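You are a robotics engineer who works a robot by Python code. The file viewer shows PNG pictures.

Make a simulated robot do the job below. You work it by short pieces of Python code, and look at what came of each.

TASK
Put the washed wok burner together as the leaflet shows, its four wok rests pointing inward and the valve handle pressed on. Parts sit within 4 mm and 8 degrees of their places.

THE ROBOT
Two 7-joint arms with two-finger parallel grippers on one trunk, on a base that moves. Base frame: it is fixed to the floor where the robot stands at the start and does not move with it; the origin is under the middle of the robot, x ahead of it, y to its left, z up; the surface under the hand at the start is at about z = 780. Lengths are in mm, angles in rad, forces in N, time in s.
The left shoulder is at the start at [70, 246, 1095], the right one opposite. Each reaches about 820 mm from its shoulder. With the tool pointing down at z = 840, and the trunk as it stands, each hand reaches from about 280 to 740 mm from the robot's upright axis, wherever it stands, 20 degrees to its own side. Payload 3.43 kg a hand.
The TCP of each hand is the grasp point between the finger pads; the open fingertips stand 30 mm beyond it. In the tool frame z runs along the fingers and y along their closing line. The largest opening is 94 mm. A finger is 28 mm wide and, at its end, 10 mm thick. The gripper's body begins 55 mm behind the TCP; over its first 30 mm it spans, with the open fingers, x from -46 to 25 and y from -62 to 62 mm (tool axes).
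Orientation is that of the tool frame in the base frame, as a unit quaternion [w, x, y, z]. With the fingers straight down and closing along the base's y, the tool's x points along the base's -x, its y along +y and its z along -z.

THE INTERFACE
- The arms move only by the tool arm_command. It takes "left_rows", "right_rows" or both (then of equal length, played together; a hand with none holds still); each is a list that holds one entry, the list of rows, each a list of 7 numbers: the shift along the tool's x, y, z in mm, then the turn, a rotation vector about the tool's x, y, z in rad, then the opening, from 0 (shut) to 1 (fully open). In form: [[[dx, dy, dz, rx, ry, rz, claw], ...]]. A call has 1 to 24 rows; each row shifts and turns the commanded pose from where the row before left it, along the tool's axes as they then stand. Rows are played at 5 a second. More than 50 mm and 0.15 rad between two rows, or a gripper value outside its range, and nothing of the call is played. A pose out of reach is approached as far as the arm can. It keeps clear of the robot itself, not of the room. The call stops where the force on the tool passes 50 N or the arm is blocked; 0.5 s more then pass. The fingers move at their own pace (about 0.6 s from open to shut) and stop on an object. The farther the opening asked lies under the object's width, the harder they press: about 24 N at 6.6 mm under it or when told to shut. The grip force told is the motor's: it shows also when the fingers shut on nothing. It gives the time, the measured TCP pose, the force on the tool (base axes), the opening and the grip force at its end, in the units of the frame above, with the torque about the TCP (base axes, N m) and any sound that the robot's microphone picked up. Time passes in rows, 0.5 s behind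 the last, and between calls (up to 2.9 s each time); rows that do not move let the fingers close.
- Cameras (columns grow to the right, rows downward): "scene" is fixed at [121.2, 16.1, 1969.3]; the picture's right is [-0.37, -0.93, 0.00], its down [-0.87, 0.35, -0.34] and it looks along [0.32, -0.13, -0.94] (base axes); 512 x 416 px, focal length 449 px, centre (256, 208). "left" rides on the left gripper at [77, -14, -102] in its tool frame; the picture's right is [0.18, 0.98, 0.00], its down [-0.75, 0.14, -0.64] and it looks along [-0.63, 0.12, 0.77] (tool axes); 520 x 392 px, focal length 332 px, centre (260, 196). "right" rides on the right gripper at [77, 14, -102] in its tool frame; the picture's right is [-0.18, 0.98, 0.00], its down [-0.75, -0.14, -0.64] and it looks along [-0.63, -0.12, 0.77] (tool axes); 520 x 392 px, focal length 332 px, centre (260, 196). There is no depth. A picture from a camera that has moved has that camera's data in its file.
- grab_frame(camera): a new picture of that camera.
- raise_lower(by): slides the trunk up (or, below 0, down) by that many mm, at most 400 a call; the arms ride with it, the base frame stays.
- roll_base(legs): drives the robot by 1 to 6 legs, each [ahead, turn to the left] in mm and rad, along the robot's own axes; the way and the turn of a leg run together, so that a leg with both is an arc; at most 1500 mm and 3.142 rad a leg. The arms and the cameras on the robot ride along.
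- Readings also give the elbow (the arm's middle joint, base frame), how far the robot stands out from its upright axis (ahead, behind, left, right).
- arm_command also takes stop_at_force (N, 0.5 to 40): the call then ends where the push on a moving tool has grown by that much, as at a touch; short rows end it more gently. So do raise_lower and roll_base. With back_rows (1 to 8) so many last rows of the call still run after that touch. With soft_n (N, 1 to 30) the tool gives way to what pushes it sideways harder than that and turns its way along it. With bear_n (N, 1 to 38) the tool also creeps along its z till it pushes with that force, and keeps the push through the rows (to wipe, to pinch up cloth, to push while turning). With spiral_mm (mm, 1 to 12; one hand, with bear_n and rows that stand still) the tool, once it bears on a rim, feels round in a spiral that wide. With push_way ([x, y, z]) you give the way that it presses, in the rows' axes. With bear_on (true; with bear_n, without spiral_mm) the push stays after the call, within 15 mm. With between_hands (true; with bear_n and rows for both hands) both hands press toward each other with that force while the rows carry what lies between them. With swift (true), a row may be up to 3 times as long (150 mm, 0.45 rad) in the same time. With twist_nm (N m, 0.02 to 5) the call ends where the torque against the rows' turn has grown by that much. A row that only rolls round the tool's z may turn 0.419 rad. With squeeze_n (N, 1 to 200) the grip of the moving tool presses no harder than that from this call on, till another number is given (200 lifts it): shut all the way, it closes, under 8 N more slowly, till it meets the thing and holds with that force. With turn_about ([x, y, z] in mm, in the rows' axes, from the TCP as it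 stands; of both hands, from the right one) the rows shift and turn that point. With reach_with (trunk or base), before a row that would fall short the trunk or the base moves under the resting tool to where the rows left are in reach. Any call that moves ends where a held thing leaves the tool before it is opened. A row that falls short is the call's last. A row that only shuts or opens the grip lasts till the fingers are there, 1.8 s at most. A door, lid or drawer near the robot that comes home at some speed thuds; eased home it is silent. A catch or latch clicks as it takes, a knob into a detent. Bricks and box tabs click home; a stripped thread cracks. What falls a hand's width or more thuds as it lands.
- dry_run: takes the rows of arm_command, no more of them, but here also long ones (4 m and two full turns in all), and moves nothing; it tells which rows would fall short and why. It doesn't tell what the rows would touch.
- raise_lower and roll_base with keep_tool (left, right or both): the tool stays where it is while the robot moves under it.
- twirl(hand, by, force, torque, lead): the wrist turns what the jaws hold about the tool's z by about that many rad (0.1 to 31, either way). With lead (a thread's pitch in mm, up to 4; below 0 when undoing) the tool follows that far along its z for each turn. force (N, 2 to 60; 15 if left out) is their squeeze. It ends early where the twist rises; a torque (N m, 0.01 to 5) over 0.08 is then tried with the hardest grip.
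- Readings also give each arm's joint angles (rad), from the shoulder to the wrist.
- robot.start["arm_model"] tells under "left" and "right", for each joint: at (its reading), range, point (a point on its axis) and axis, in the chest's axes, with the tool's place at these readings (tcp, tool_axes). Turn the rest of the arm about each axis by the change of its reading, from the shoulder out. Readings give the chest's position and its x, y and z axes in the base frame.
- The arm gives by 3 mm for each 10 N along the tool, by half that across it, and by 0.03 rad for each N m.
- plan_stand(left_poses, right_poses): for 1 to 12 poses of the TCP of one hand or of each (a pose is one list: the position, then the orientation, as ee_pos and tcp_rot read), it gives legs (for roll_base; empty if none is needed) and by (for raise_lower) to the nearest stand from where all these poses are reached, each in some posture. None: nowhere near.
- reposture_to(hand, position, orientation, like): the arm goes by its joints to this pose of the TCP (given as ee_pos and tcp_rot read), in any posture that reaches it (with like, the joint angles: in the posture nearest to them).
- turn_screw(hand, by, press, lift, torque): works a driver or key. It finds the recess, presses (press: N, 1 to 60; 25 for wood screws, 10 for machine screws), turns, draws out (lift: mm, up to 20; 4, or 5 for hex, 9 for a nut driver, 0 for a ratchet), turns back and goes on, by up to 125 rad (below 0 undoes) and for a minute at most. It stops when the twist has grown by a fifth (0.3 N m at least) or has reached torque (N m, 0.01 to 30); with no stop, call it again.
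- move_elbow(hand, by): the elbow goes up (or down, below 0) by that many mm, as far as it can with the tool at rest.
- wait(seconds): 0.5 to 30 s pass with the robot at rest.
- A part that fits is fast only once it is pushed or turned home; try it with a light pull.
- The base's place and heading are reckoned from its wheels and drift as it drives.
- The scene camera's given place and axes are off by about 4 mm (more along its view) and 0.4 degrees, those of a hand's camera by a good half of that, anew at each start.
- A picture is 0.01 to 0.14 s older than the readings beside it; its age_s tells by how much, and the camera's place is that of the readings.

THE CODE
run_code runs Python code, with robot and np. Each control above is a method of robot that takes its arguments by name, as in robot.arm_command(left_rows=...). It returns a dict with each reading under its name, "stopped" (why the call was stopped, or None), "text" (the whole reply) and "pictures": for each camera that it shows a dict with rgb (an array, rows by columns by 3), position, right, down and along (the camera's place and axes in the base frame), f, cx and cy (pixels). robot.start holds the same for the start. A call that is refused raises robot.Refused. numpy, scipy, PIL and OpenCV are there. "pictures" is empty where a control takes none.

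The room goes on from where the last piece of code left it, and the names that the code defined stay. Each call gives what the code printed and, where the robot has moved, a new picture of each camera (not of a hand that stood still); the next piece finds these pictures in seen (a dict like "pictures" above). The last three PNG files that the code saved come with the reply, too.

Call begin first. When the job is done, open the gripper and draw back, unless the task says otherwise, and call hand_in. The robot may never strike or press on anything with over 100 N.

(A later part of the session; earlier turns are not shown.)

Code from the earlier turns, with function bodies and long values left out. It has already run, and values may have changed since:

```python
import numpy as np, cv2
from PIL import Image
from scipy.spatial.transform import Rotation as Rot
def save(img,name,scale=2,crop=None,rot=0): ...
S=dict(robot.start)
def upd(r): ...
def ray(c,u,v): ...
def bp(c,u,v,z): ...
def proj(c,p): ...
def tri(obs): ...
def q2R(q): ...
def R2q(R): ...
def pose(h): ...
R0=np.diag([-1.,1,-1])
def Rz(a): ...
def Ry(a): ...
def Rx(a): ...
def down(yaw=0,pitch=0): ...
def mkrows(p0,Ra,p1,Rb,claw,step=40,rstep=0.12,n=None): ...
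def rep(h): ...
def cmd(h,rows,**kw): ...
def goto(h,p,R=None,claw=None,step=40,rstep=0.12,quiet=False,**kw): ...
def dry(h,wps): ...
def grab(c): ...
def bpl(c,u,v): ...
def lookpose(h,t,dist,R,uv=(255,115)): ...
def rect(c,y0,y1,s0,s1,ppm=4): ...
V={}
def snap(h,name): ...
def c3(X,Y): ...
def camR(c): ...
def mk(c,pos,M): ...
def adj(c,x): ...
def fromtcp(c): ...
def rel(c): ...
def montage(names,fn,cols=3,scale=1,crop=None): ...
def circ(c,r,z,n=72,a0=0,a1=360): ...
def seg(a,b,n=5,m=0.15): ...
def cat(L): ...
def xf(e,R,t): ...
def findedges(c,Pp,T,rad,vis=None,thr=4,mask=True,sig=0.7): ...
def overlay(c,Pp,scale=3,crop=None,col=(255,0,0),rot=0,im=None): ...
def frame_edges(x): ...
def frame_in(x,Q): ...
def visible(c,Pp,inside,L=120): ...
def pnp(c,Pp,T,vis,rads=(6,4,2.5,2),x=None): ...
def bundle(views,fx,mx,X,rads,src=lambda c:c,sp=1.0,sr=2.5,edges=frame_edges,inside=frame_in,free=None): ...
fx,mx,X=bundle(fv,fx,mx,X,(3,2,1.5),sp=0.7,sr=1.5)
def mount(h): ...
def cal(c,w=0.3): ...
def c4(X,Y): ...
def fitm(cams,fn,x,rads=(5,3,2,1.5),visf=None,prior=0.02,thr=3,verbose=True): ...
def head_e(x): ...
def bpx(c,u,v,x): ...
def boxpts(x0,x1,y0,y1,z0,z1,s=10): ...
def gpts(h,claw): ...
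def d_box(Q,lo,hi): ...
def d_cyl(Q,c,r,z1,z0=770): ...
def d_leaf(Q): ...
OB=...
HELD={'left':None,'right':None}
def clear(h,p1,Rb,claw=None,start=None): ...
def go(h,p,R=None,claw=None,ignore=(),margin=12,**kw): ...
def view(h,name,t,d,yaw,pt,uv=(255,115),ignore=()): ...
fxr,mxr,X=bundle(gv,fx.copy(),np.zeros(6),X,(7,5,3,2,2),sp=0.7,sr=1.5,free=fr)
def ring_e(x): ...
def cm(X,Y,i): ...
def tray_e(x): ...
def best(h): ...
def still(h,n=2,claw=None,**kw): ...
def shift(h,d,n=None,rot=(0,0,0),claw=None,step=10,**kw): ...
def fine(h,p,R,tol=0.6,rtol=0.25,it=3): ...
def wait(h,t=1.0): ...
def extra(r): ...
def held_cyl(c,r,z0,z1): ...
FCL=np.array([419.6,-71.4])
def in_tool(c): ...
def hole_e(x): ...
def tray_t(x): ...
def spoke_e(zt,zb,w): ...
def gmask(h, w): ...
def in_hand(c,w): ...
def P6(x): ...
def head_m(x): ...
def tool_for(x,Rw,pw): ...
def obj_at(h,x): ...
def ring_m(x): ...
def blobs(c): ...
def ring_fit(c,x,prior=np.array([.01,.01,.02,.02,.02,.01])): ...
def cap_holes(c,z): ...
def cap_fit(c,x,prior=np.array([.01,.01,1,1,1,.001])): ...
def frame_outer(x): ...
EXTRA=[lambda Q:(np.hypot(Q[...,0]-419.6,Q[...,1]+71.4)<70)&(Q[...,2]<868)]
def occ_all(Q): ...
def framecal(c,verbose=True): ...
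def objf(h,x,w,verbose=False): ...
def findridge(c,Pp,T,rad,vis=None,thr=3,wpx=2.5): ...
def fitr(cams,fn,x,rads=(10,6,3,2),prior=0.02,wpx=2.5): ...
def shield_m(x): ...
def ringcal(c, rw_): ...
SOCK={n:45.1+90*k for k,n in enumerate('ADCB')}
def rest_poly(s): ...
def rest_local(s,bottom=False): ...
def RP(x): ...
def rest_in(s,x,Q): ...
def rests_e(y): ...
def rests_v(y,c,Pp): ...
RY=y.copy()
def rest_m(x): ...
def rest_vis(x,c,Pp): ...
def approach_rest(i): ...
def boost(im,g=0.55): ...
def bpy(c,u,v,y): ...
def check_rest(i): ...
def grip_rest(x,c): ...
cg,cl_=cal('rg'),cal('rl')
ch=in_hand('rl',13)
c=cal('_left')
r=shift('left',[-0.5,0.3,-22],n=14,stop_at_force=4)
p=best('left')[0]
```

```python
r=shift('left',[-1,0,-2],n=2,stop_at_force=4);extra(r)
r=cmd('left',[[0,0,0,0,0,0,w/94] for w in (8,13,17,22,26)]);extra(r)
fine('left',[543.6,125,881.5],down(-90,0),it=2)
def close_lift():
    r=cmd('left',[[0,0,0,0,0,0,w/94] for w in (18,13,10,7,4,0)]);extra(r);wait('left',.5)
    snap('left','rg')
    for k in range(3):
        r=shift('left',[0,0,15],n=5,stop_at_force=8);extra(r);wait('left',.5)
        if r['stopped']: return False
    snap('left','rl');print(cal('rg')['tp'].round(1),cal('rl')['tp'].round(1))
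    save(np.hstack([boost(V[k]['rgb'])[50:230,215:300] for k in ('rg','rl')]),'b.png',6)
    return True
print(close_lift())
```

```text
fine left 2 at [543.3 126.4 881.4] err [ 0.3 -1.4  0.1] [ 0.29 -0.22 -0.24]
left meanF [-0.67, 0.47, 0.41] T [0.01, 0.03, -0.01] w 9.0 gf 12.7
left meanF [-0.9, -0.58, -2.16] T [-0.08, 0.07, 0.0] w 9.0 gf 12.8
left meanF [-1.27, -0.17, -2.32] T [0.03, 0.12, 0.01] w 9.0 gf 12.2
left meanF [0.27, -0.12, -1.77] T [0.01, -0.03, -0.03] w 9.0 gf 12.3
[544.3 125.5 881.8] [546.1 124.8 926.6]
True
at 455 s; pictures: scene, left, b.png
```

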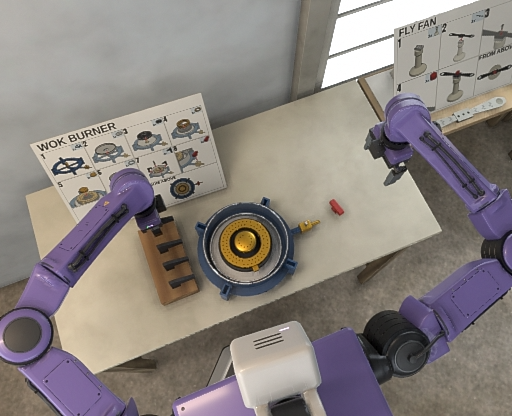

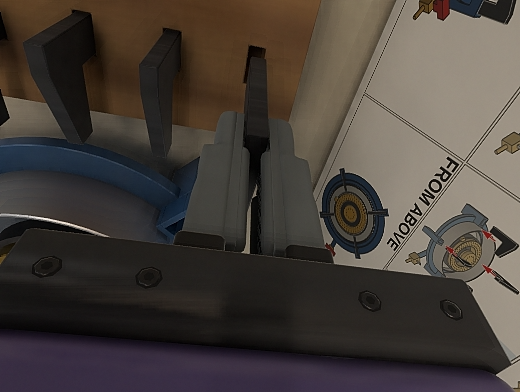

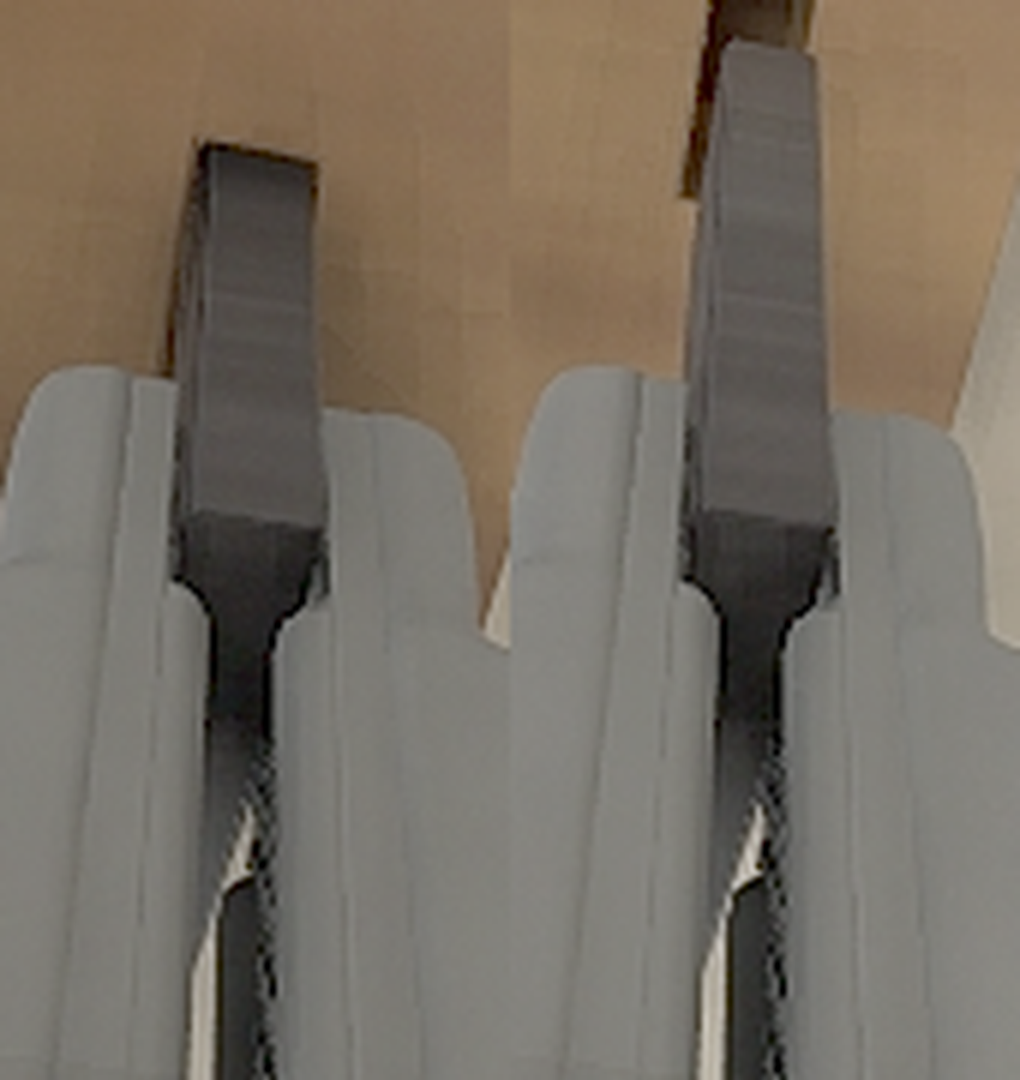

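```python
r=cmd('left',[[0,0,0,0,0,0,0.0]]*3);extra(r);wait('left',.5)
print(S['left_gripper_width'],S['left_gripper_force'])
snap('left','rl2')
save(np.hstack([boost(V[k]['rgb'])[45:200,215:300] for k in ('rl','rl2')]),'b.png',6)
```

```text
left meanF [0.12, -0.05, -2.25] T [0.02, -0.01, -0.07] w 9.0 gf 12.1
9.0 12.1
at 457 s; pictures: scene, b.png
```

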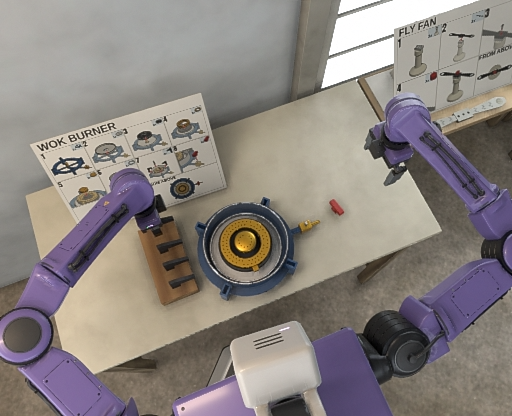

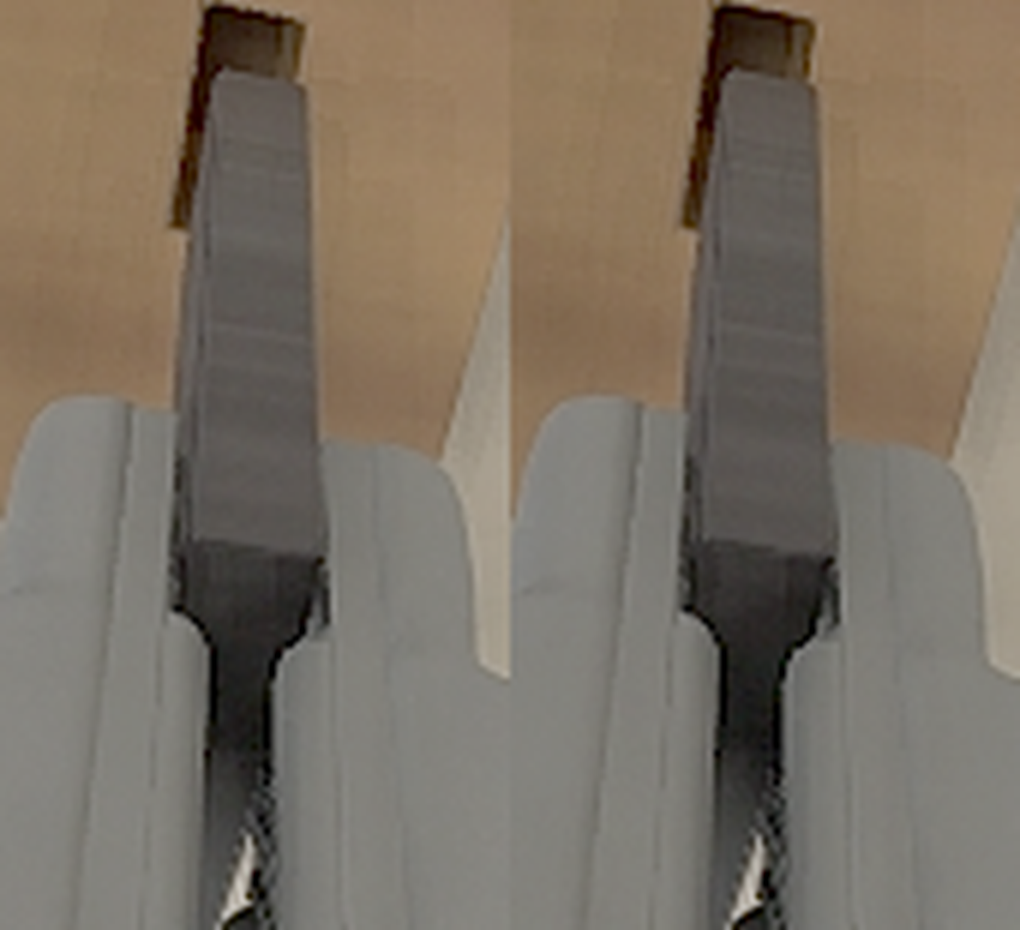

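```python
RS=np.array([64.3,14.5,19,34.3,20.5,8,82.])
def rest_mb(x): return xf(rest_local(RS,True),*RP(x))
def rest_inhand(name,ztop,x0=None,show=None):
    ch=in_hand(name,9);m=ch['mask'].copy();m[:,:]=1
    cv2.fillPoly(m,[np.array([(235,30),(280,30),(276,118),(270,143),(247,141),(243,112)])],0);ch['mask']=m
    x0=np.array([-16,0,ztop,0,1.5,0]) if x0 is None else np.array(x0)
    t=4
    def f(x):
        L=RS[6];return xf(cat([seg((0,t,0),(0,t,-L),30,.03),seg((0,-t,0),(0,-t,-L),30,.03),seg((0,-t,0),(0,t,0),10,.2),seg((0,-t,-L),(0,t,-L),10,.2)]),*RP(x))
    x=fitm([ch],f,x0,(5,3,2,1.5),prior=np.array([.05,.05,10,.2,.05,2]),thr=2)
    if show:
        d=dict(ch);d['rgb']=boost(ch['rgb']);Image.fromarray(overlay(d,f(x)[0],7,(215,40,300,160))).save(show)
    return x
xr=rest_inhand('rl2',-12.3,show='a.png')
def leg_tool(x,name,zb,ds=0,dt=0):
    # tool pose that puts the leg's bottom centre over socket `name` at height zb
    a=np.radians(SOCK[name]);er=np.array([np.cos(a),np.sin(a),0]);et=np.array([-np.sin(a),np.cos(a),0])
    Rw=Rz(SOCK[name]+180);Ro,to=RP(x);RH=Rw@Ro.T;lb=to+Ro@[RS[4]/2,0,-RS[6]]
    pw=np.r_[FCL,zb]+er*(125.8+ds)+et*dt
    return pw-RH@lb,RH@R0
HELD['left']=np.vstack([boxpts(-4,18,-4,4,12,95),boxpts(-50,18,-4,4,12,47)])
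p,_=pose('left');goto('left',[p[0]-15,p[1],1015],down(-90,0),step=20)
pt_,Rt_=leg_tool(xr,'B',920);print(pt_)
go('left',[480,-20,1015],down(-157,0),step=25);go('left',pt_,Rt_,step=25)
pt_,Rt_=leg_tool(xr,'B',864)
goto('left',pt_+[0,0,4],Rt_,step=10,stop_at_force=3)
fine('left',pt_,Rt_,it=2)
save(boost(V['_left']['rgb'],.7),'b.png',4,(140,0,380,200))
for yaw,pt,d in [(45,25,290),(45,35,260)]:
    R=down(yaw,pt);p=lookpose('right',[508,-160,890],d,R,(265,120));print(p.round(),clear('right',p,R));dry('right',[(p,R)])
```

```text
fit [-15.11   0.23 -12.3    0.24   2.34   0.01] n 73 med 0.14
left p [ 529.6  123.7 1015.1] yaw -90.2 z [ 0.003  0.003 -1.   ] F [0.7, 0.1, -2.1] T [0.01, -0.01, 0.02] w 9.0 gf 12.8 stop None
[ 505.75713898 -157.0047545  1014.90590058]
left p [ 480.9  -20.2 1013.6] yaw -156.9 z [-0.001  0.006 -1.   ] F [-0.3, -1.5, -2.4] T [-0.01, -0.02, -0.04] w 9.0 gf 12.5 stop None
left p [ 508.5 -155.1 1016.1] yaw 135.1 z [-0.03   0.027 -0.999] F [0.1, -0.7, -1.0] T [0.0, -0.03, 0.02] w 9.0 gf 12.5 stop None
left p [ 504.5 -160.1  962.8] yaw 135.1 z [-0.026  0.032 -0.999] F [-0.8, -0.7, -1.6] T [-0.05, -0.03, -0.02] w 9.0 gf 12.3 stop None
fine left 2 at [ 505.6 -155.9  958.1] err [ 0.1 -1.1  0.8] [-0.04  0.06 -0.17]
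[ 422. -239. 1008.] {'leaflet': 266, 'table': 194, 'frame': 86, 'valve': 139, 'rests': 282, 'wall': 319, 'side': 92, 'handle': 169, 'other': -2}
every row is in reach
[ 429. -235.  972.] {'leaflet': 244, 'table': 160, 'frame': 51, 'valve': 104, 'rests': 265, 'wall': 319, 'side': 92, 'handle': 144, 'other': -11}
every row is in reach
at 468 s; pictures: scene, left, a.png, b.png
```

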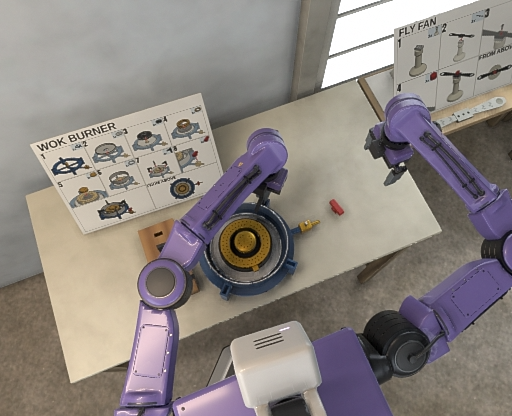

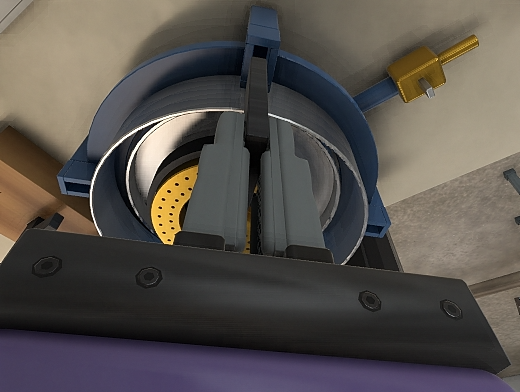

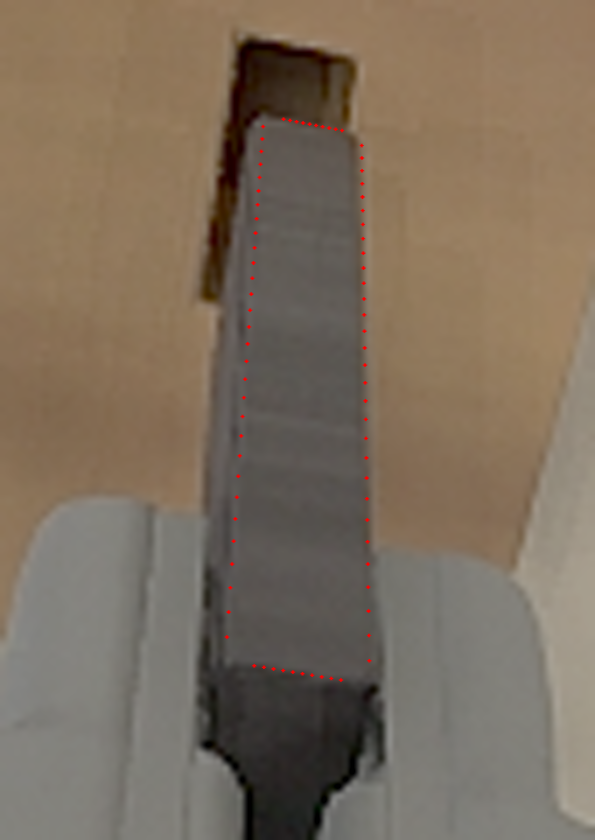

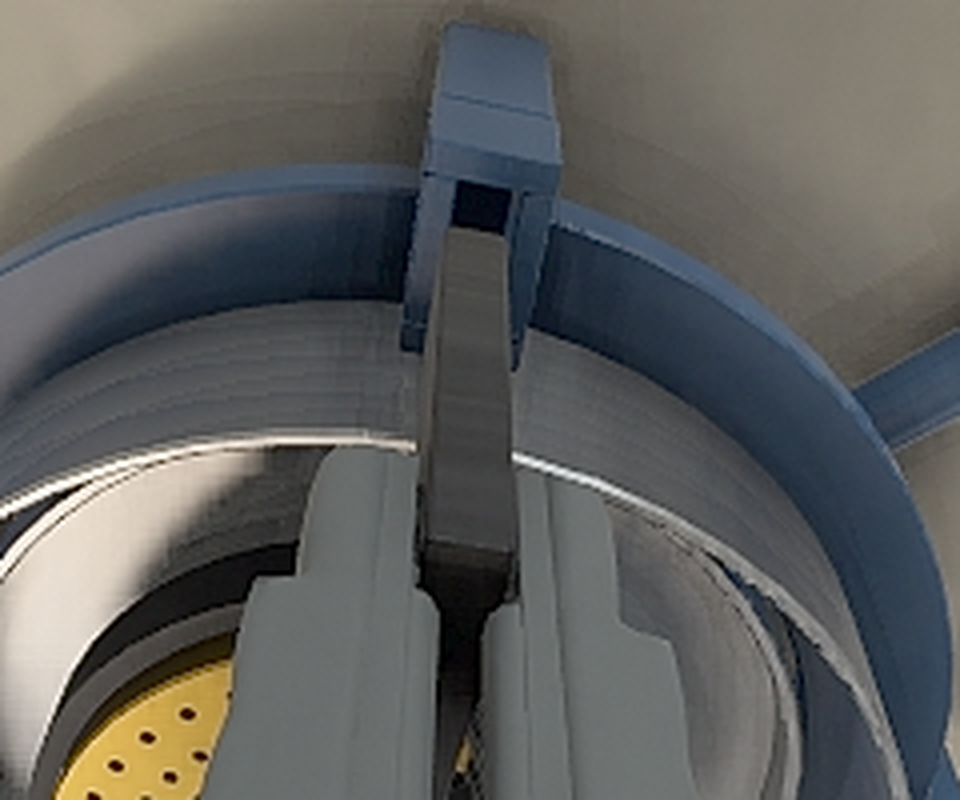

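```python
V['lb']=V['_left']
for yaw,pt,d in [(45,45,330),(55,45,330),(50,50,320)]:
    R=down(yaw,pt);p=lookpose('right',[508,-160,890],d,R,(265,120));print(p.round(),clear('right',p,R));dry('right',[(p,R)])
```

```text
[ 370. -287.  974.] {'leaflet': 317, 'table': 163, 'frame': 69, 'valve': 107, 'rests': 317, 'wall': 319, 'side': 92, 'handle': 136, 'other': 61}
right hand would fall short: row 3 (row 3: joint 4 at its end (1 is at the shoulder); short by 7.0 mm and 0.035 rad; the last pose is in reach with the trunk moved by -50.0 mm; with reach_with the robot looks for a place from which the rows are in reach)
[ 394. -310.  974.] {'leaflet': 307, 'table': 163, 'frame': 84, 'valve': 110, 'rests': 341, 'wall': 319, 'side': 92, 'handle': 135, 'other': 60}
every row is in reach
[ 384. -297.  955.] {'leaflet': 303, 'table': 145, 'frame': 61, 'valve': 90, 'rests': 322, 'wall': 319, 'side': 92, 'handle': 117, 'other': 57}
every row is in reach
at 468 s; pictures: scene
```

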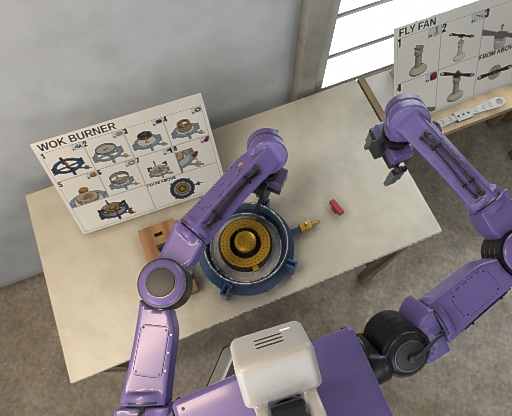

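```python
cr=view('right','sb',[508,-160,890],330,55,45,(265,120))
snap('left','lb');cl_=cal('lb');cl_['mask']=gmask('left',9)
EXTRA.append(lambda Q:(np.hypot(Q[...,0]-419.6,Q[...,1]+71.4)<108)&(Q[...,2]<877))
def rest_world(x,c):
    RH=c['tR']@R0;Ro,to=RP(x);Rw=RH@Ro;e=Rot.from_matrix(Rw).as_euler('ZXY',degrees=True)
    return np.r_[c['tp']+RH@to,e[1],e[2],e[0]]
clf=framecal(cl_);xw=rest_world(xr,clf);print(xw.round(2))
crf=framecal(cr)
dR=np.array([fxr[0]-fx[0],fxr[1]-fx[1],fxr[10]-fx[10]])
crf2=mk(crf,crf['position']-dR,camR(crf))
d=dict(crf2);d['rgb']=boost(cr['rgb'],.7)
Pp=rest_mb(xw)[0];Pf=frame_outer(fx)[0]
im=overlay(d,Pp[rest_vis(xw,d,Pp)],6,(190,40,340,200));im=overlay(d,Pf[visible(d,Pf,occ_all)],6,(190,40,340,200),(0,255,0),im=im)
Image.fromarray(im).save('a.png')
```

```text
right p [ 392.2 -308.1  972.4] yaw 54.9 z [ 0.407  0.574 -0.711] F [1.1, 0.3, 0.2] T [0.0, 0.01, 0.0] w 94.1 gf 0.0 stop None
framecal [ 0.1  0.5  0.4  0.4 -0.7 -0.7] 205 0.22 dTCP [-0.54  0.31 -0.01]
[ 515.44 -166.21  945.58   -0.08   -0.    135.15]
framecal [-0.  -0.  -0.2 -0.9  0.3 -0.2] 75 0.53 dTCP [-0.11 -0.15  0.12]
at 470 s; pictures: scene, right, a.png
```

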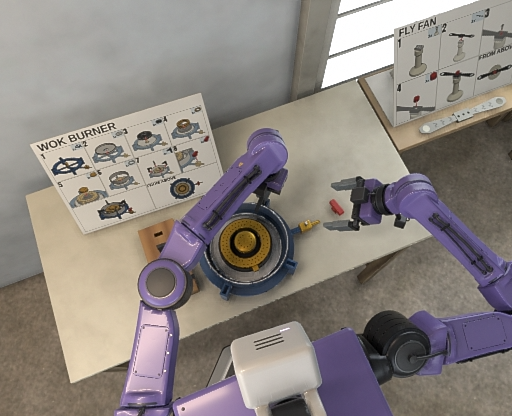

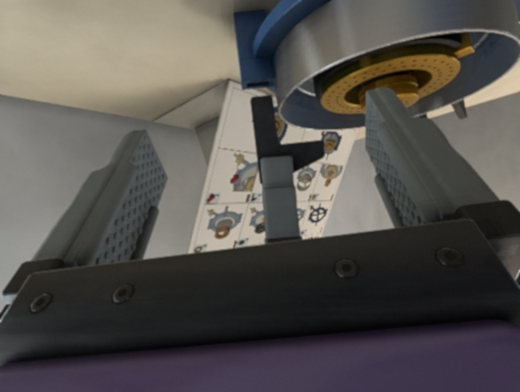

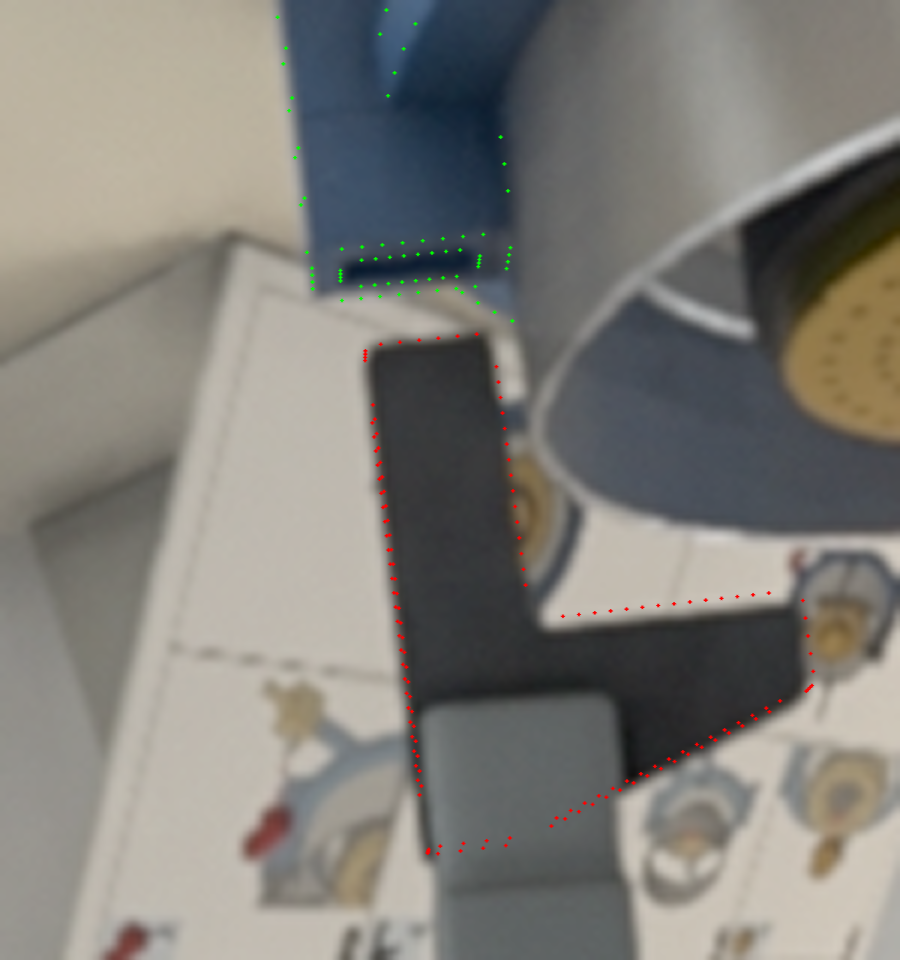

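```python
RS=np.array([64.,14.5,19,32.3,20.2,8,81.7])
def leg_err(name,x,verbose=True):
    snap('left','_left');c=cal('_left');c['mask']=gmask('left',9)
    cv2.fillPoly(c['mask'],[np.array([(245,54),(271,54),(274,145),(241,145)])],1)
    cf=framecal(c,False);RH=cf['tR']@R0;Ro,to=RP(x);lb=cf['tp']+RH@(to+Ro@[RS[4]/2,0,-RS[6]])
    a=np.radians(SOCK[name]);er=np.array([np.cos(a),np.sin(a),0]);et=np.array([-np.sin(a),np.cos(a),0])
    d=lb-np.r_[FCL,0];ds=d@er-125.8;dt=d@et
    e=Rot.from_matrix(Rz(SOCK[name]+180).T@RH@Ro).as_euler('xyz',degrees=True)
    if verbose: print('leg ds %.2f dt %.2f z %.1f'%(ds,dt,lb[2]),'rot',e.round(2))
    return ds,dt,lb[2],er,et
def insert(name,x):
    ds,dt,z,er,et=leg_err(name,x)
    r=shift('left',-ds*er-dt*et+[0,0,854-z],n=5,stop_at_force=3);extra(r)
    for it in range(5):
        ds,dt,z,er,et=leg_err(name,x)
        if abs(ds)<0.7 and abs(dt)<0.5: break
        r=shift('left',-0.7*(ds*er+dt*et)+[0,0,0.5*(853.5-z)],n=2,stop_at_force=3);extra(r)
    r=shift('left',[0,0,-30],n=24,stop_at_force=4);extra(r)
    o=leg_err(name,x);wait('left',.5);return o
o=insert('B',xr)
snap('right','sb2');save(boost(V['sb2']['rgb'],.7),'a.png',5,(190,0,360,180))
```

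```text
leg ds -1.08 dt 0.62 z 863.9 rot [-0.08 -0.    0.05]
leg ds -0.34 dt 0.24 z 853.6 rot [-0.11 -0.02  0.05]
  >> stopped in row 23 (left hand): the force on the tool changed by as much as was asked; the commanded pose now lies on the row's line, as far along as the tool got
leg ds 0.19 dt -0.00 z 829.4 rot [ 0.16  0.14 -0.08]
left meanF [-1.57, -1.8, -1.97] T [-0.16, 0.11, -0.05] w 9.0 gf 12.1
at 477 s; pictures: scene, left, a.png
```

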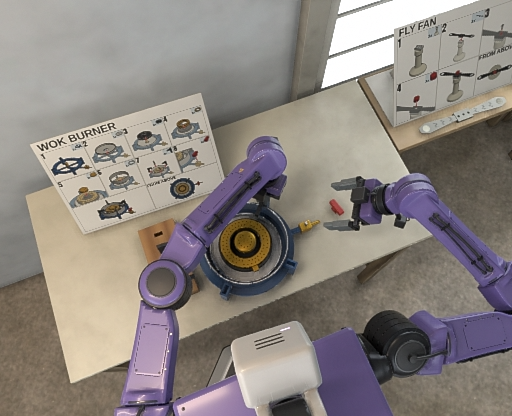

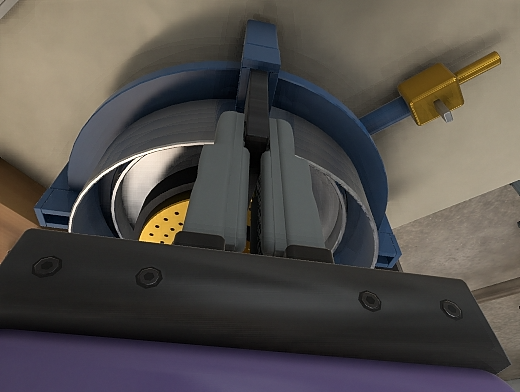

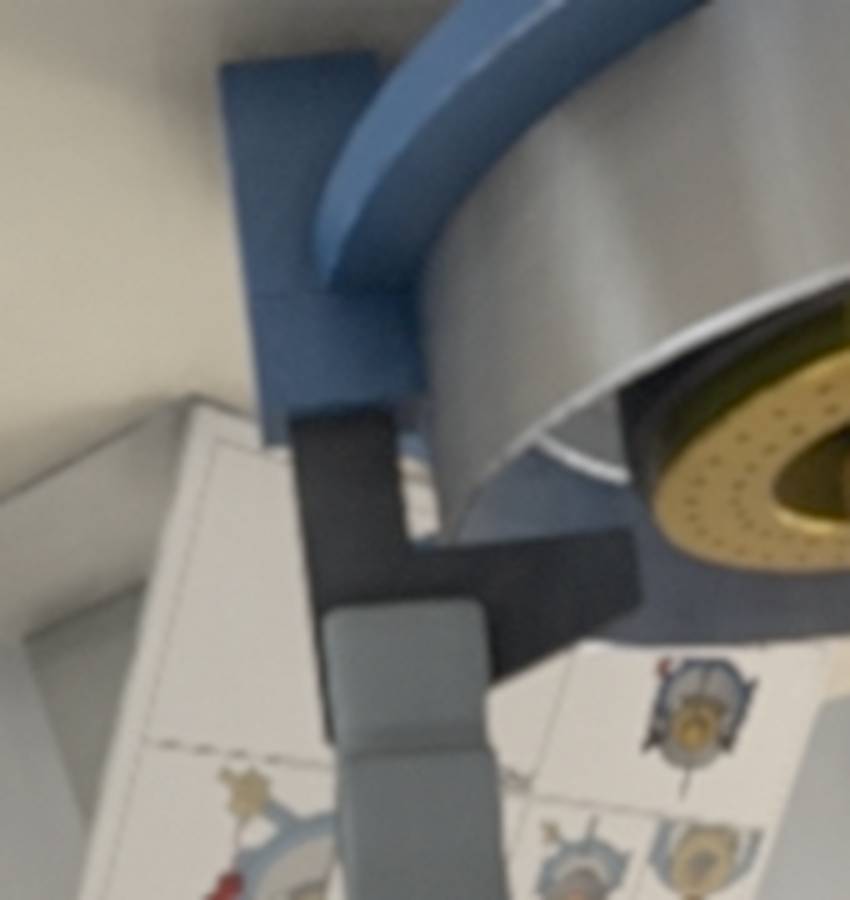

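```python
def seat(name,x):
    f=wait('left',.5);r=shift('left',[f[0]*.15,f[1]*.15,0],n=1)
    for k in range(6):
        r=shift('left',[0,0,-1.2],n=2);o=leg_err(name,x);f=wait('left',.5)
        if f[2]>3.5: break
    return o
o=seat('B',xr)
snap('left','rs');print(rest_inhand('rs',-12.3,xr))
```

```text
left meanF [-1.83, -2.17, -1.36] T [-0.21, 0.1, -0.01] w 9.0 gf 11.8
leg ds 0.18 dt 0.04 z 829.3 rot [ 0.07  0.12 -0.07]
left meanF [-0.73, -0.21, 2.63] T [-0.07, 0.02, 0.02] w 9.0 gf 12.2
leg ds 0.17 dt -0.02 z 829.2 rot [-0.02  0.17 -0.03]
left meanF [-0.67, 0.12, 4.93] T [-0.01, -0.01, 0.0] w 9.0 gf 12.2
fit [-14.98   0.89 -12.29   0.     1.42   0.06] n 82 med 0.21
[-14.97760325   0.88951987 -12.29264913   0.00424749   1.41906592
   0.06001454]
at 480 s; pictures: scene
```

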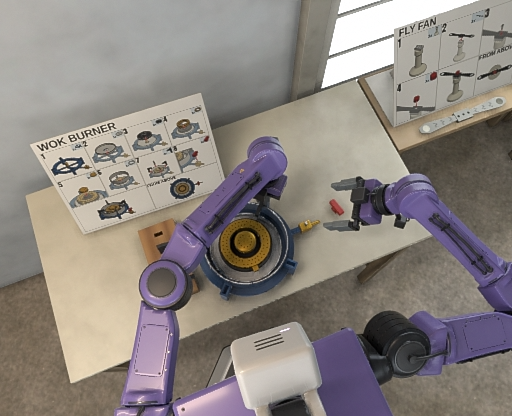

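```python
def release_rest():
    r=shift('left',[0,0,1.5],n=1)
    r=cmd('left',[[0,0,0,0,0,0,w/94] for w in (10,14,20,26)]);extra(r);HELD['left']=None
    r=shift('left',[0,0,45],n=8,stop_at_force=4);extra(r)
    p,R=pose('left');goto('left',[p[0],p[1],1015],R,step=25,quiet=True)
release_rest()
OB['frame']=lambda Q:d_cyl(Q,(420,-71),143,913)
goto('right',[400,-380,1000],down(55,30),step=25)
go('right',[450,-450,1010],down(60,0))
go('left',[480,-20,1015],down(-157,0),step=30)
def pick_rest(i):
    x0=RY[6+6*i:12+6*i];g=np.array([x0[0],126.0,0]);Rg=down(-90,0)
    go('left',g+[0,0,985],Rg,claw=0.28,step=30)
    goto('left',g+[0,0,915],Rg,step=15)
    x,c=check_rest(i);print(x.round(1))
    r=shift('left',np.array([x[0],126,882])-c['tp'],n=9,stop_at_force=4);extra(r);assert not r['stopped']
    fine('left',[x[0],126,882],Rg,tol=0.9,it=2)
    r=cmd('left',[[0,0,0,0,0,0,w/94] for w in (19,13,0,0)]);extra(r);wait('left',.5)
    snap('left','rg');zt=869.7-cal('rg')['tp'][2]
    for k in range(3):
        r=shift('left',[0,0,15],n=5,stop_at_force=8);extra(r);wait('left',.5);assert not r['stopped']
    snap('left','rl');xr=rest_inhand('rl',zt,show='b.png')
    HELD['left']=np.vstack([boxpts(-4,18,-4,4,12,95),boxpts(-50,18,-4,4,12,47)])
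    return xr
xr=pick_rest(2)
```

```text
right p [ 398.2 -379.3  999.4] yaw 54.8 z [ 0.29   0.411 -0.864] F [0.8, 0.2, 0.6] T [-0.01, 0.01, -0.05] w 94.1 gf 0.0 stop None
right p [ 449.  -447.9 1010.7] yaw 60.4 z [-0.001 -0.003 -1.   ] F [-0.1, -0.6, -0.2] T [0.02, -0.01, 0.02] w 94.1 gf 0.1 stop None
left p [ 481.6  -18.3 1015.8] yaw -157.2 z [ 0.009 -0.002 -1.   ] F [-0.2, 0.5, -1.0] T [0.01, 0.01, 0.04] w 25.8 gf 0.1 stop None
left p [492.8 125.3 983.6] yaw -89.8 z [-0.007 -0.001 -1.   ] F [-0.5, -0.4, 0.4] T [-0.01, 0.0, -0.04] w 25.8 gf 0.0 stop None
left p [494.9 123.5 916.9] yaw -90.0 z [-0.001 -0.001 -1.   ] F [-1.4, 0.6, 0.0] T [-0.01, -0.01, 0.01] w 25.8 gf 0.0 stop None
fit [-0.02 -1.04] n 89 med 0.62
[493.5 141.1 870.   -0.3   1.5 -89.6]
fine left 2 at [493.4 125.8 881.7] err [0.  0.2 0.3] [ 0.1  -0.01 -0.06]
left meanF [-0.14, -0.82, 0.24] T [-0.12, 0.05, 0.01] w 8.8 gf 24.2
left meanF [0.23, -0.15, -2.08] T [0.03, -0.01, -0.01] w 8.8 gf 23.8
left meanF [-0.01, 0.42, -1.71] T [0.02, -0.03, 0.0] w 8.8 gf 23.6
left meanF [0.01, 0.21, -1.71] T [0.04, -0.01, 0.0] w 8.8 gf 24.0
fit [-15.82   0.63 -12.47  -0.23   1.86   0.05] n 75 med 0.15
at 506 s; pictures: scene, right, left, a.png, b.png
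```

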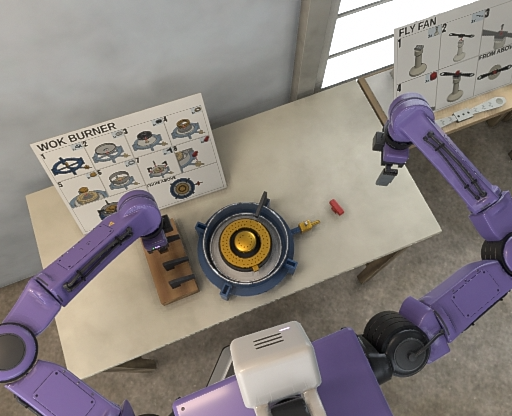

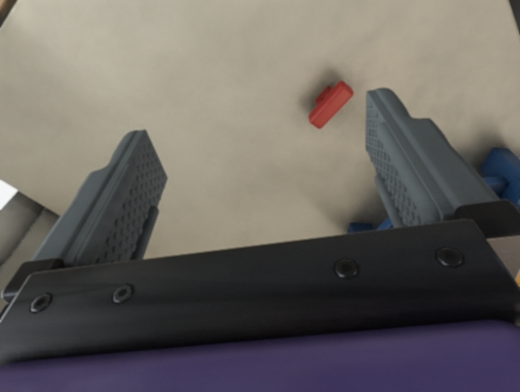

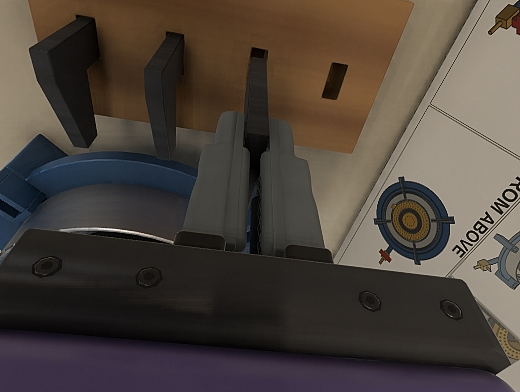

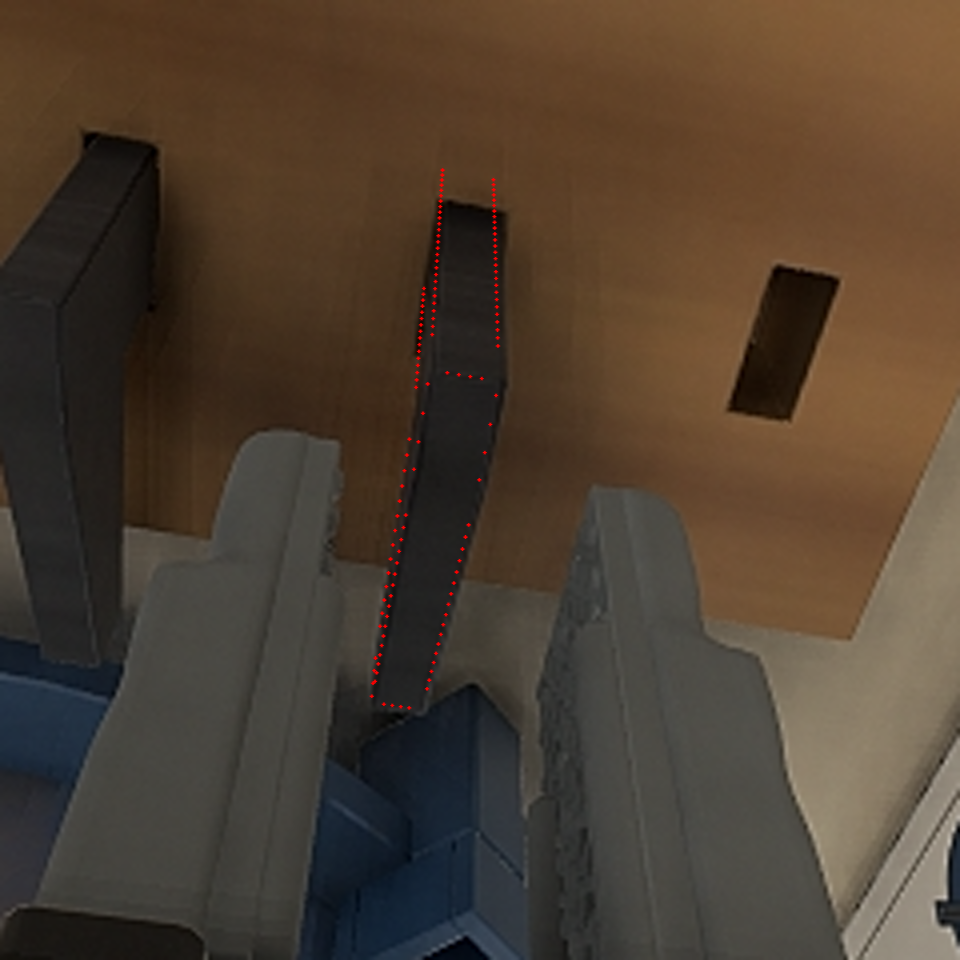

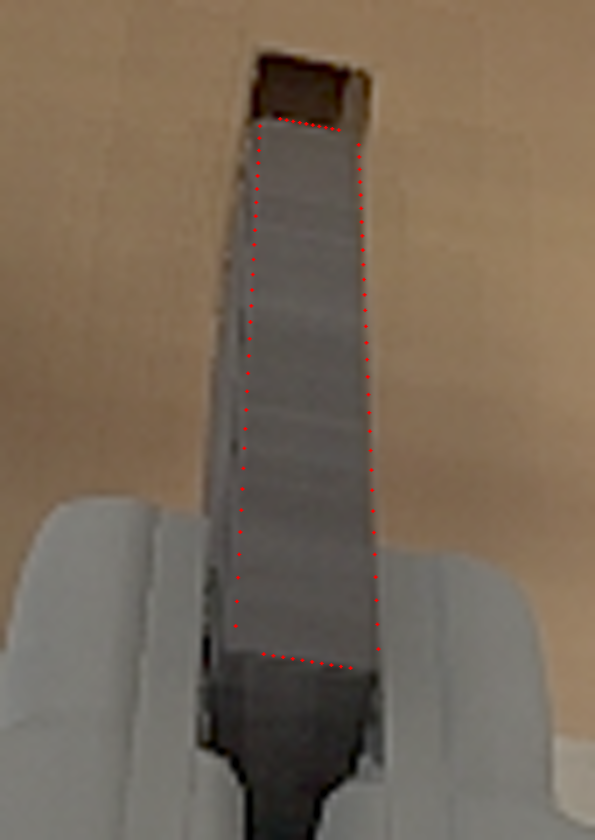

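```python
def carry_rest(name,xr):
    p,_=pose('left');goto('left',[p[0],p[1],1032],down(-90,0),step=25,quiet=True)
    pt_,Rt_=leg_tool(xr,name,936)
    r=dry('left',[(pt_,Rt_),(pt_-[0,0,110],Rt_)]);assert 'every row' in r['text']
    go('left',pt_,Rt_,step=25)
    pt_,Rt_=leg_tool(xr,name,864)
    goto('left',pt_+[0,0,4],Rt_,step=10,stop_at_force=3)
    fine('left',pt_,Rt_,it=1)
    leg_err(name,xr)
    c=cal('_left');c['mask']=gmask('left',9);cf=framecal(c);cf['rgb']=boost(cf['rgb'],.7)
    Pf=frame_outer(fx)[0];im=overlay(cf,Pf[visible(cf,Pf,occ_all)],5,(170,0,350,170),(0,255,0))
    ch=in_hand('_left',9);Pp=rest_mb(xr)[0];im=overlay(ch,Pp[rest_vis(xr,ch,Pp)],5,(170,0,350,170),im=im)
    Image.fromarray(im).save('a.png')
xr[1]=0.3;xr[3]=0
carry_rest('C',xr)
```

```text
every row is in reach
left p [ 334.1 -156.6 1030.1] yaw 44.8 z [ 0.024  0.025 -0.999] F [-0.2, 0.6, -1.9] T [-0.01, 0.01, -0.01] w 8.8 gf 24.0 stop None
left p [ 333.1 -157.8  963.2] yaw 44.8 z [ 0.023  0.027 -0.999] F [-0.6, -0.5, -2.3] T [0.0, -0.01, -0.01] w 8.8 gf 24.0 stop None
fine left 1 at [ 336.  -157.1  958.7] err [-1.2  0.1 -0. ] [ 0.31 -0.15 -0.34]
leg ds -1.35 dt 0.47 z 864.4 rot [-0.08  0.36  0.25]
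framecal [ 0.3  1.2  0.5  0.5 -0.1  1.6] 200 0.18 dTCP [0.41 1.16 0.43]
at 516 s; pictures: scene, left, a.png
```

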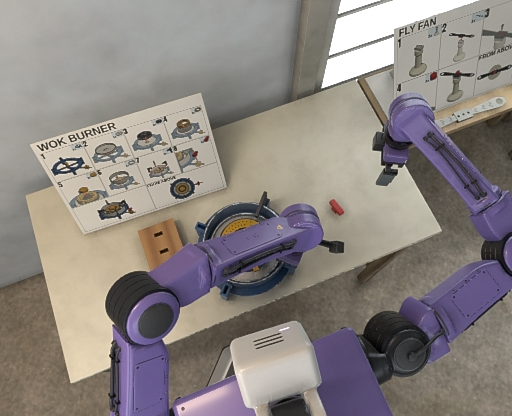

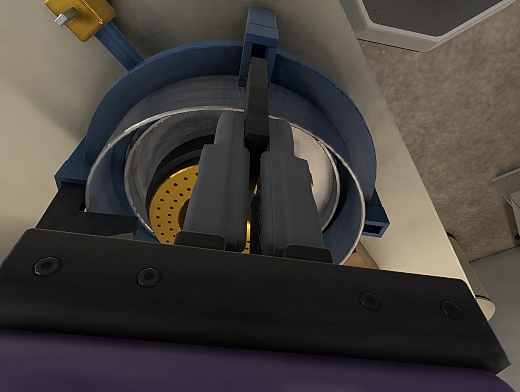

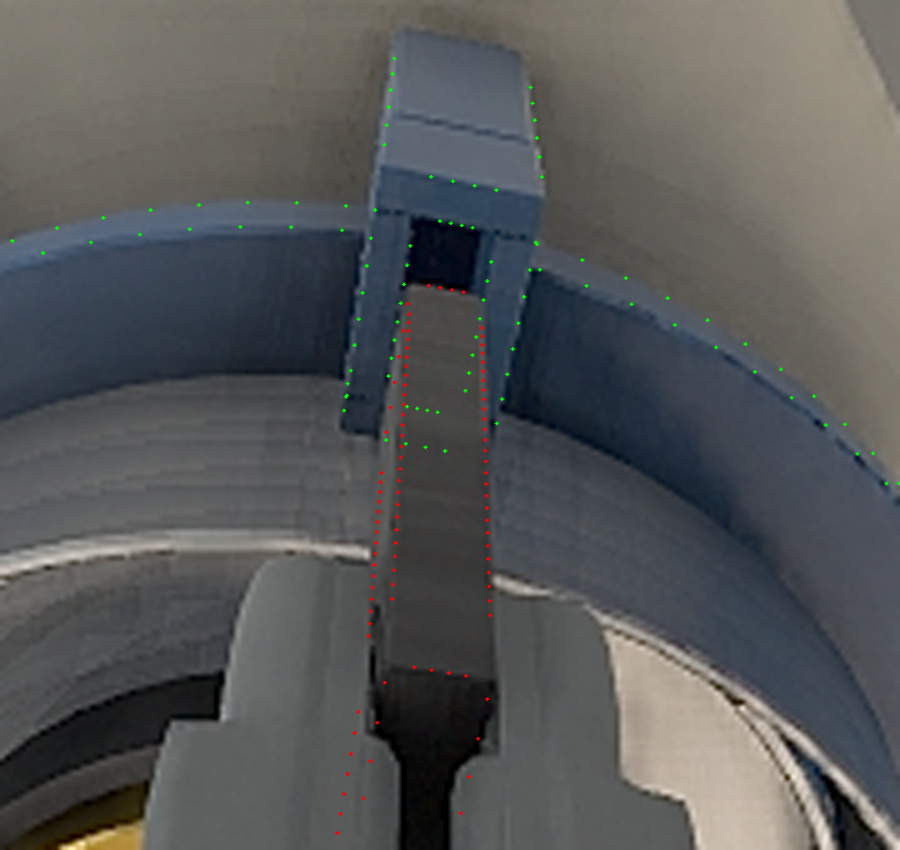

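```python
o=insert('C',xr)
if o[2]<833: o=seat('C',xr)
```

```text
leg ds -1.35 dt 0.47 z 864.4 rot [-0.08  0.37  0.25]
leg ds -1.16 dt -0.91 z 854.8 rot [-0.16  0.33  0.22]
leg ds 0.27 dt 0.49 z 854.3 rot [-0.17  0.35  0.23]
  >> stopped in row 21 (left hand): the force on the tool changed by as much as was asked; the commanded pose now lies on the row's line, as far along as the tool got
leg ds -0.13 dt -0.44 z 831.1 rot [-0.14  0.58  0.18]
left meanF [-1.72, -1.75, -2.97] T [-0.13, 0.15, -0.02] w 8.8 gf 23.1
left meanF [-2.3, -1.56, -2.65] T [-0.11, 0.15, 0.0] w 8.8 gf 24.0
leg ds -0.17 dt -0.56 z 831.5 rot [-0.18  0.41  0.15]
left meanF [-1.04, 0.01, -2.35] T [-0.04, 0.07, -0.01] w 8.8 gf 23.9
leg ds -0.13 dt 0.08 z 830.9 rot [-0.15  0.36  0.22]
left meanF [0.39, -0.15, -2.16] T [0.02, 0.0, -0.02] w 8.8 gf 23.8
leg ds -0.16 dt 0.06 z 829.0 rot [-0.18  0.43  0.23]
left meanF [-0.44, -1.18, -1.78] T [-0.09, 0.06, 0.02] w 8.8 gf 23.9
leg ds -0.15 dt 0.09 z 829.0 rot [-0.19  0.5   0.2 ]
left meanF [-0.94, -1.21, 2.4] T [-0.12, 0.11, 0.0] w 8.8 gf 23.4
leg ds -0.15 dt 0.00 z 828.9 rot [-0.35  0.37  0.23]
left meanF [0.42, -0.22, 5.22] T [-0.05, 0.03, 0.01] w 8.8 gf 23.8
at 530 s; pictures: scene, left
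```

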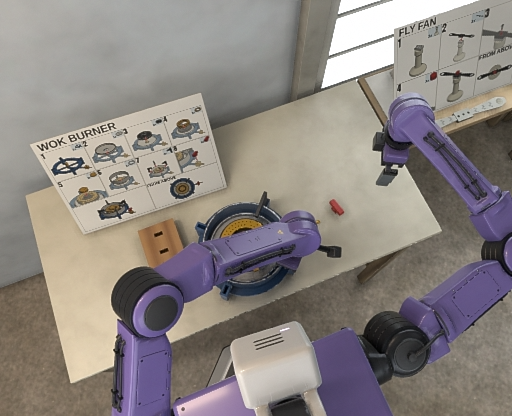

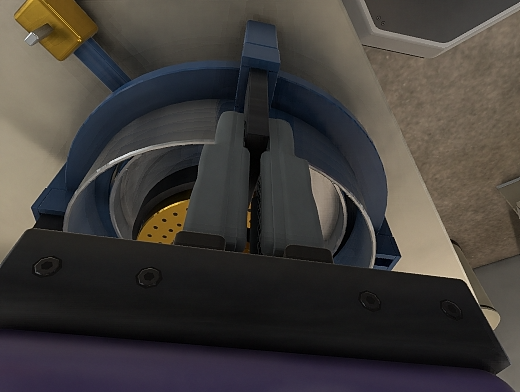

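```python
release_rest()
go('left',[400,0,1015],down(-25,0),step=30)
xr=pick_rest(1);print(xr)
xr[1]=0.3;xr[3]=0
carry_rest('A',xr)
```

```text
left p [ 400.     1.3 1014.8] yaw -25.0 z [ 0.003 -0.003 -1.   ] F [-0.5, 0.6, -0.3] T [-0.03, -0.01, -0.02] w 25.8 gf 0.1 stop None
left p [443.  125.  985.2] yaw -90.2 z [-0.006  0.006 -1.   ] F [-0.1, -0.6, 0.2] T [0.0, -0.01, 0.0] w 25.8 gf 0.0 stop None
left p [444.6 126.6 916.1] yaw -90.3 z [ 0.003 -0.003 -1.   ] F [0.2, 1.1, 0.7] T [0.03, 0.01, 0.03] w 25.8 gf 0.1 stop None
fit [ 0.06 -0.46] n 125 med 0.61
[443.6 141.5 870.3   0.2   1.5 -90.2]
fine left 2 at [443.3 126.9 880.9] err [ 0.3 -0.9  1.1] [ 0.08 -0.01 -0.24]
left meanF [-0.62, -0.01, 0.11] T [0.02, 0.06, -0.01] w 8.4 gf 23.8
left meanF [-0.04, -1.76, -1.98] T [-0.17, 0.03, -0.01] w 8.4 gf 23.9
left meanF [-0.2, 0.07, -1.56] T [-0.01, -0.03, -0.03] w 8.4 gf 24.7
left meanF [0.16, -0.56, -1.85] T [0.03, 0.02, -0.01] w 8.4 gf 23.9
fit [-15.09   0.23 -11.88   0.11   1.44   0.03] n 71 med 0.14
[-15.08859847   0.23055198 -11.87589362   0.11266323   1.44138901
   0.03446623]
every row is in reach
left p [ 500.9   14.1 1032.2] yaw -135.3 z [-0.02  -0.019 -1.   ] F [-0.5, 0.3, -1.8] T [0.03, 0.0, -0.01] w 8.4 gf 23.4 stop None
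left p [505.5  14.8 963.4] yaw -134.8 z [-0.02  -0.019 -1.   ] F [-0.1, 1.0, -2.1] T [-0.01, -0.03, 0.04] w 8.4 gf 24.3 stop None
fine left 1 at [506.2  15.5 958.5] err [-1.4 -0.9 -0.6] [0.13 0.16 0.01]
leg ds 1.58 dt -0.16 z 864.5 rot [ 0.18  0.09 -0.02]
framecal [-1.8  0.   0.1  1.1  3.7 -0.1] 200 0.28 dTCP [-1.08  0.74 -0.15]
at 560 s; pictures: scene, left, b.png, a.png
```

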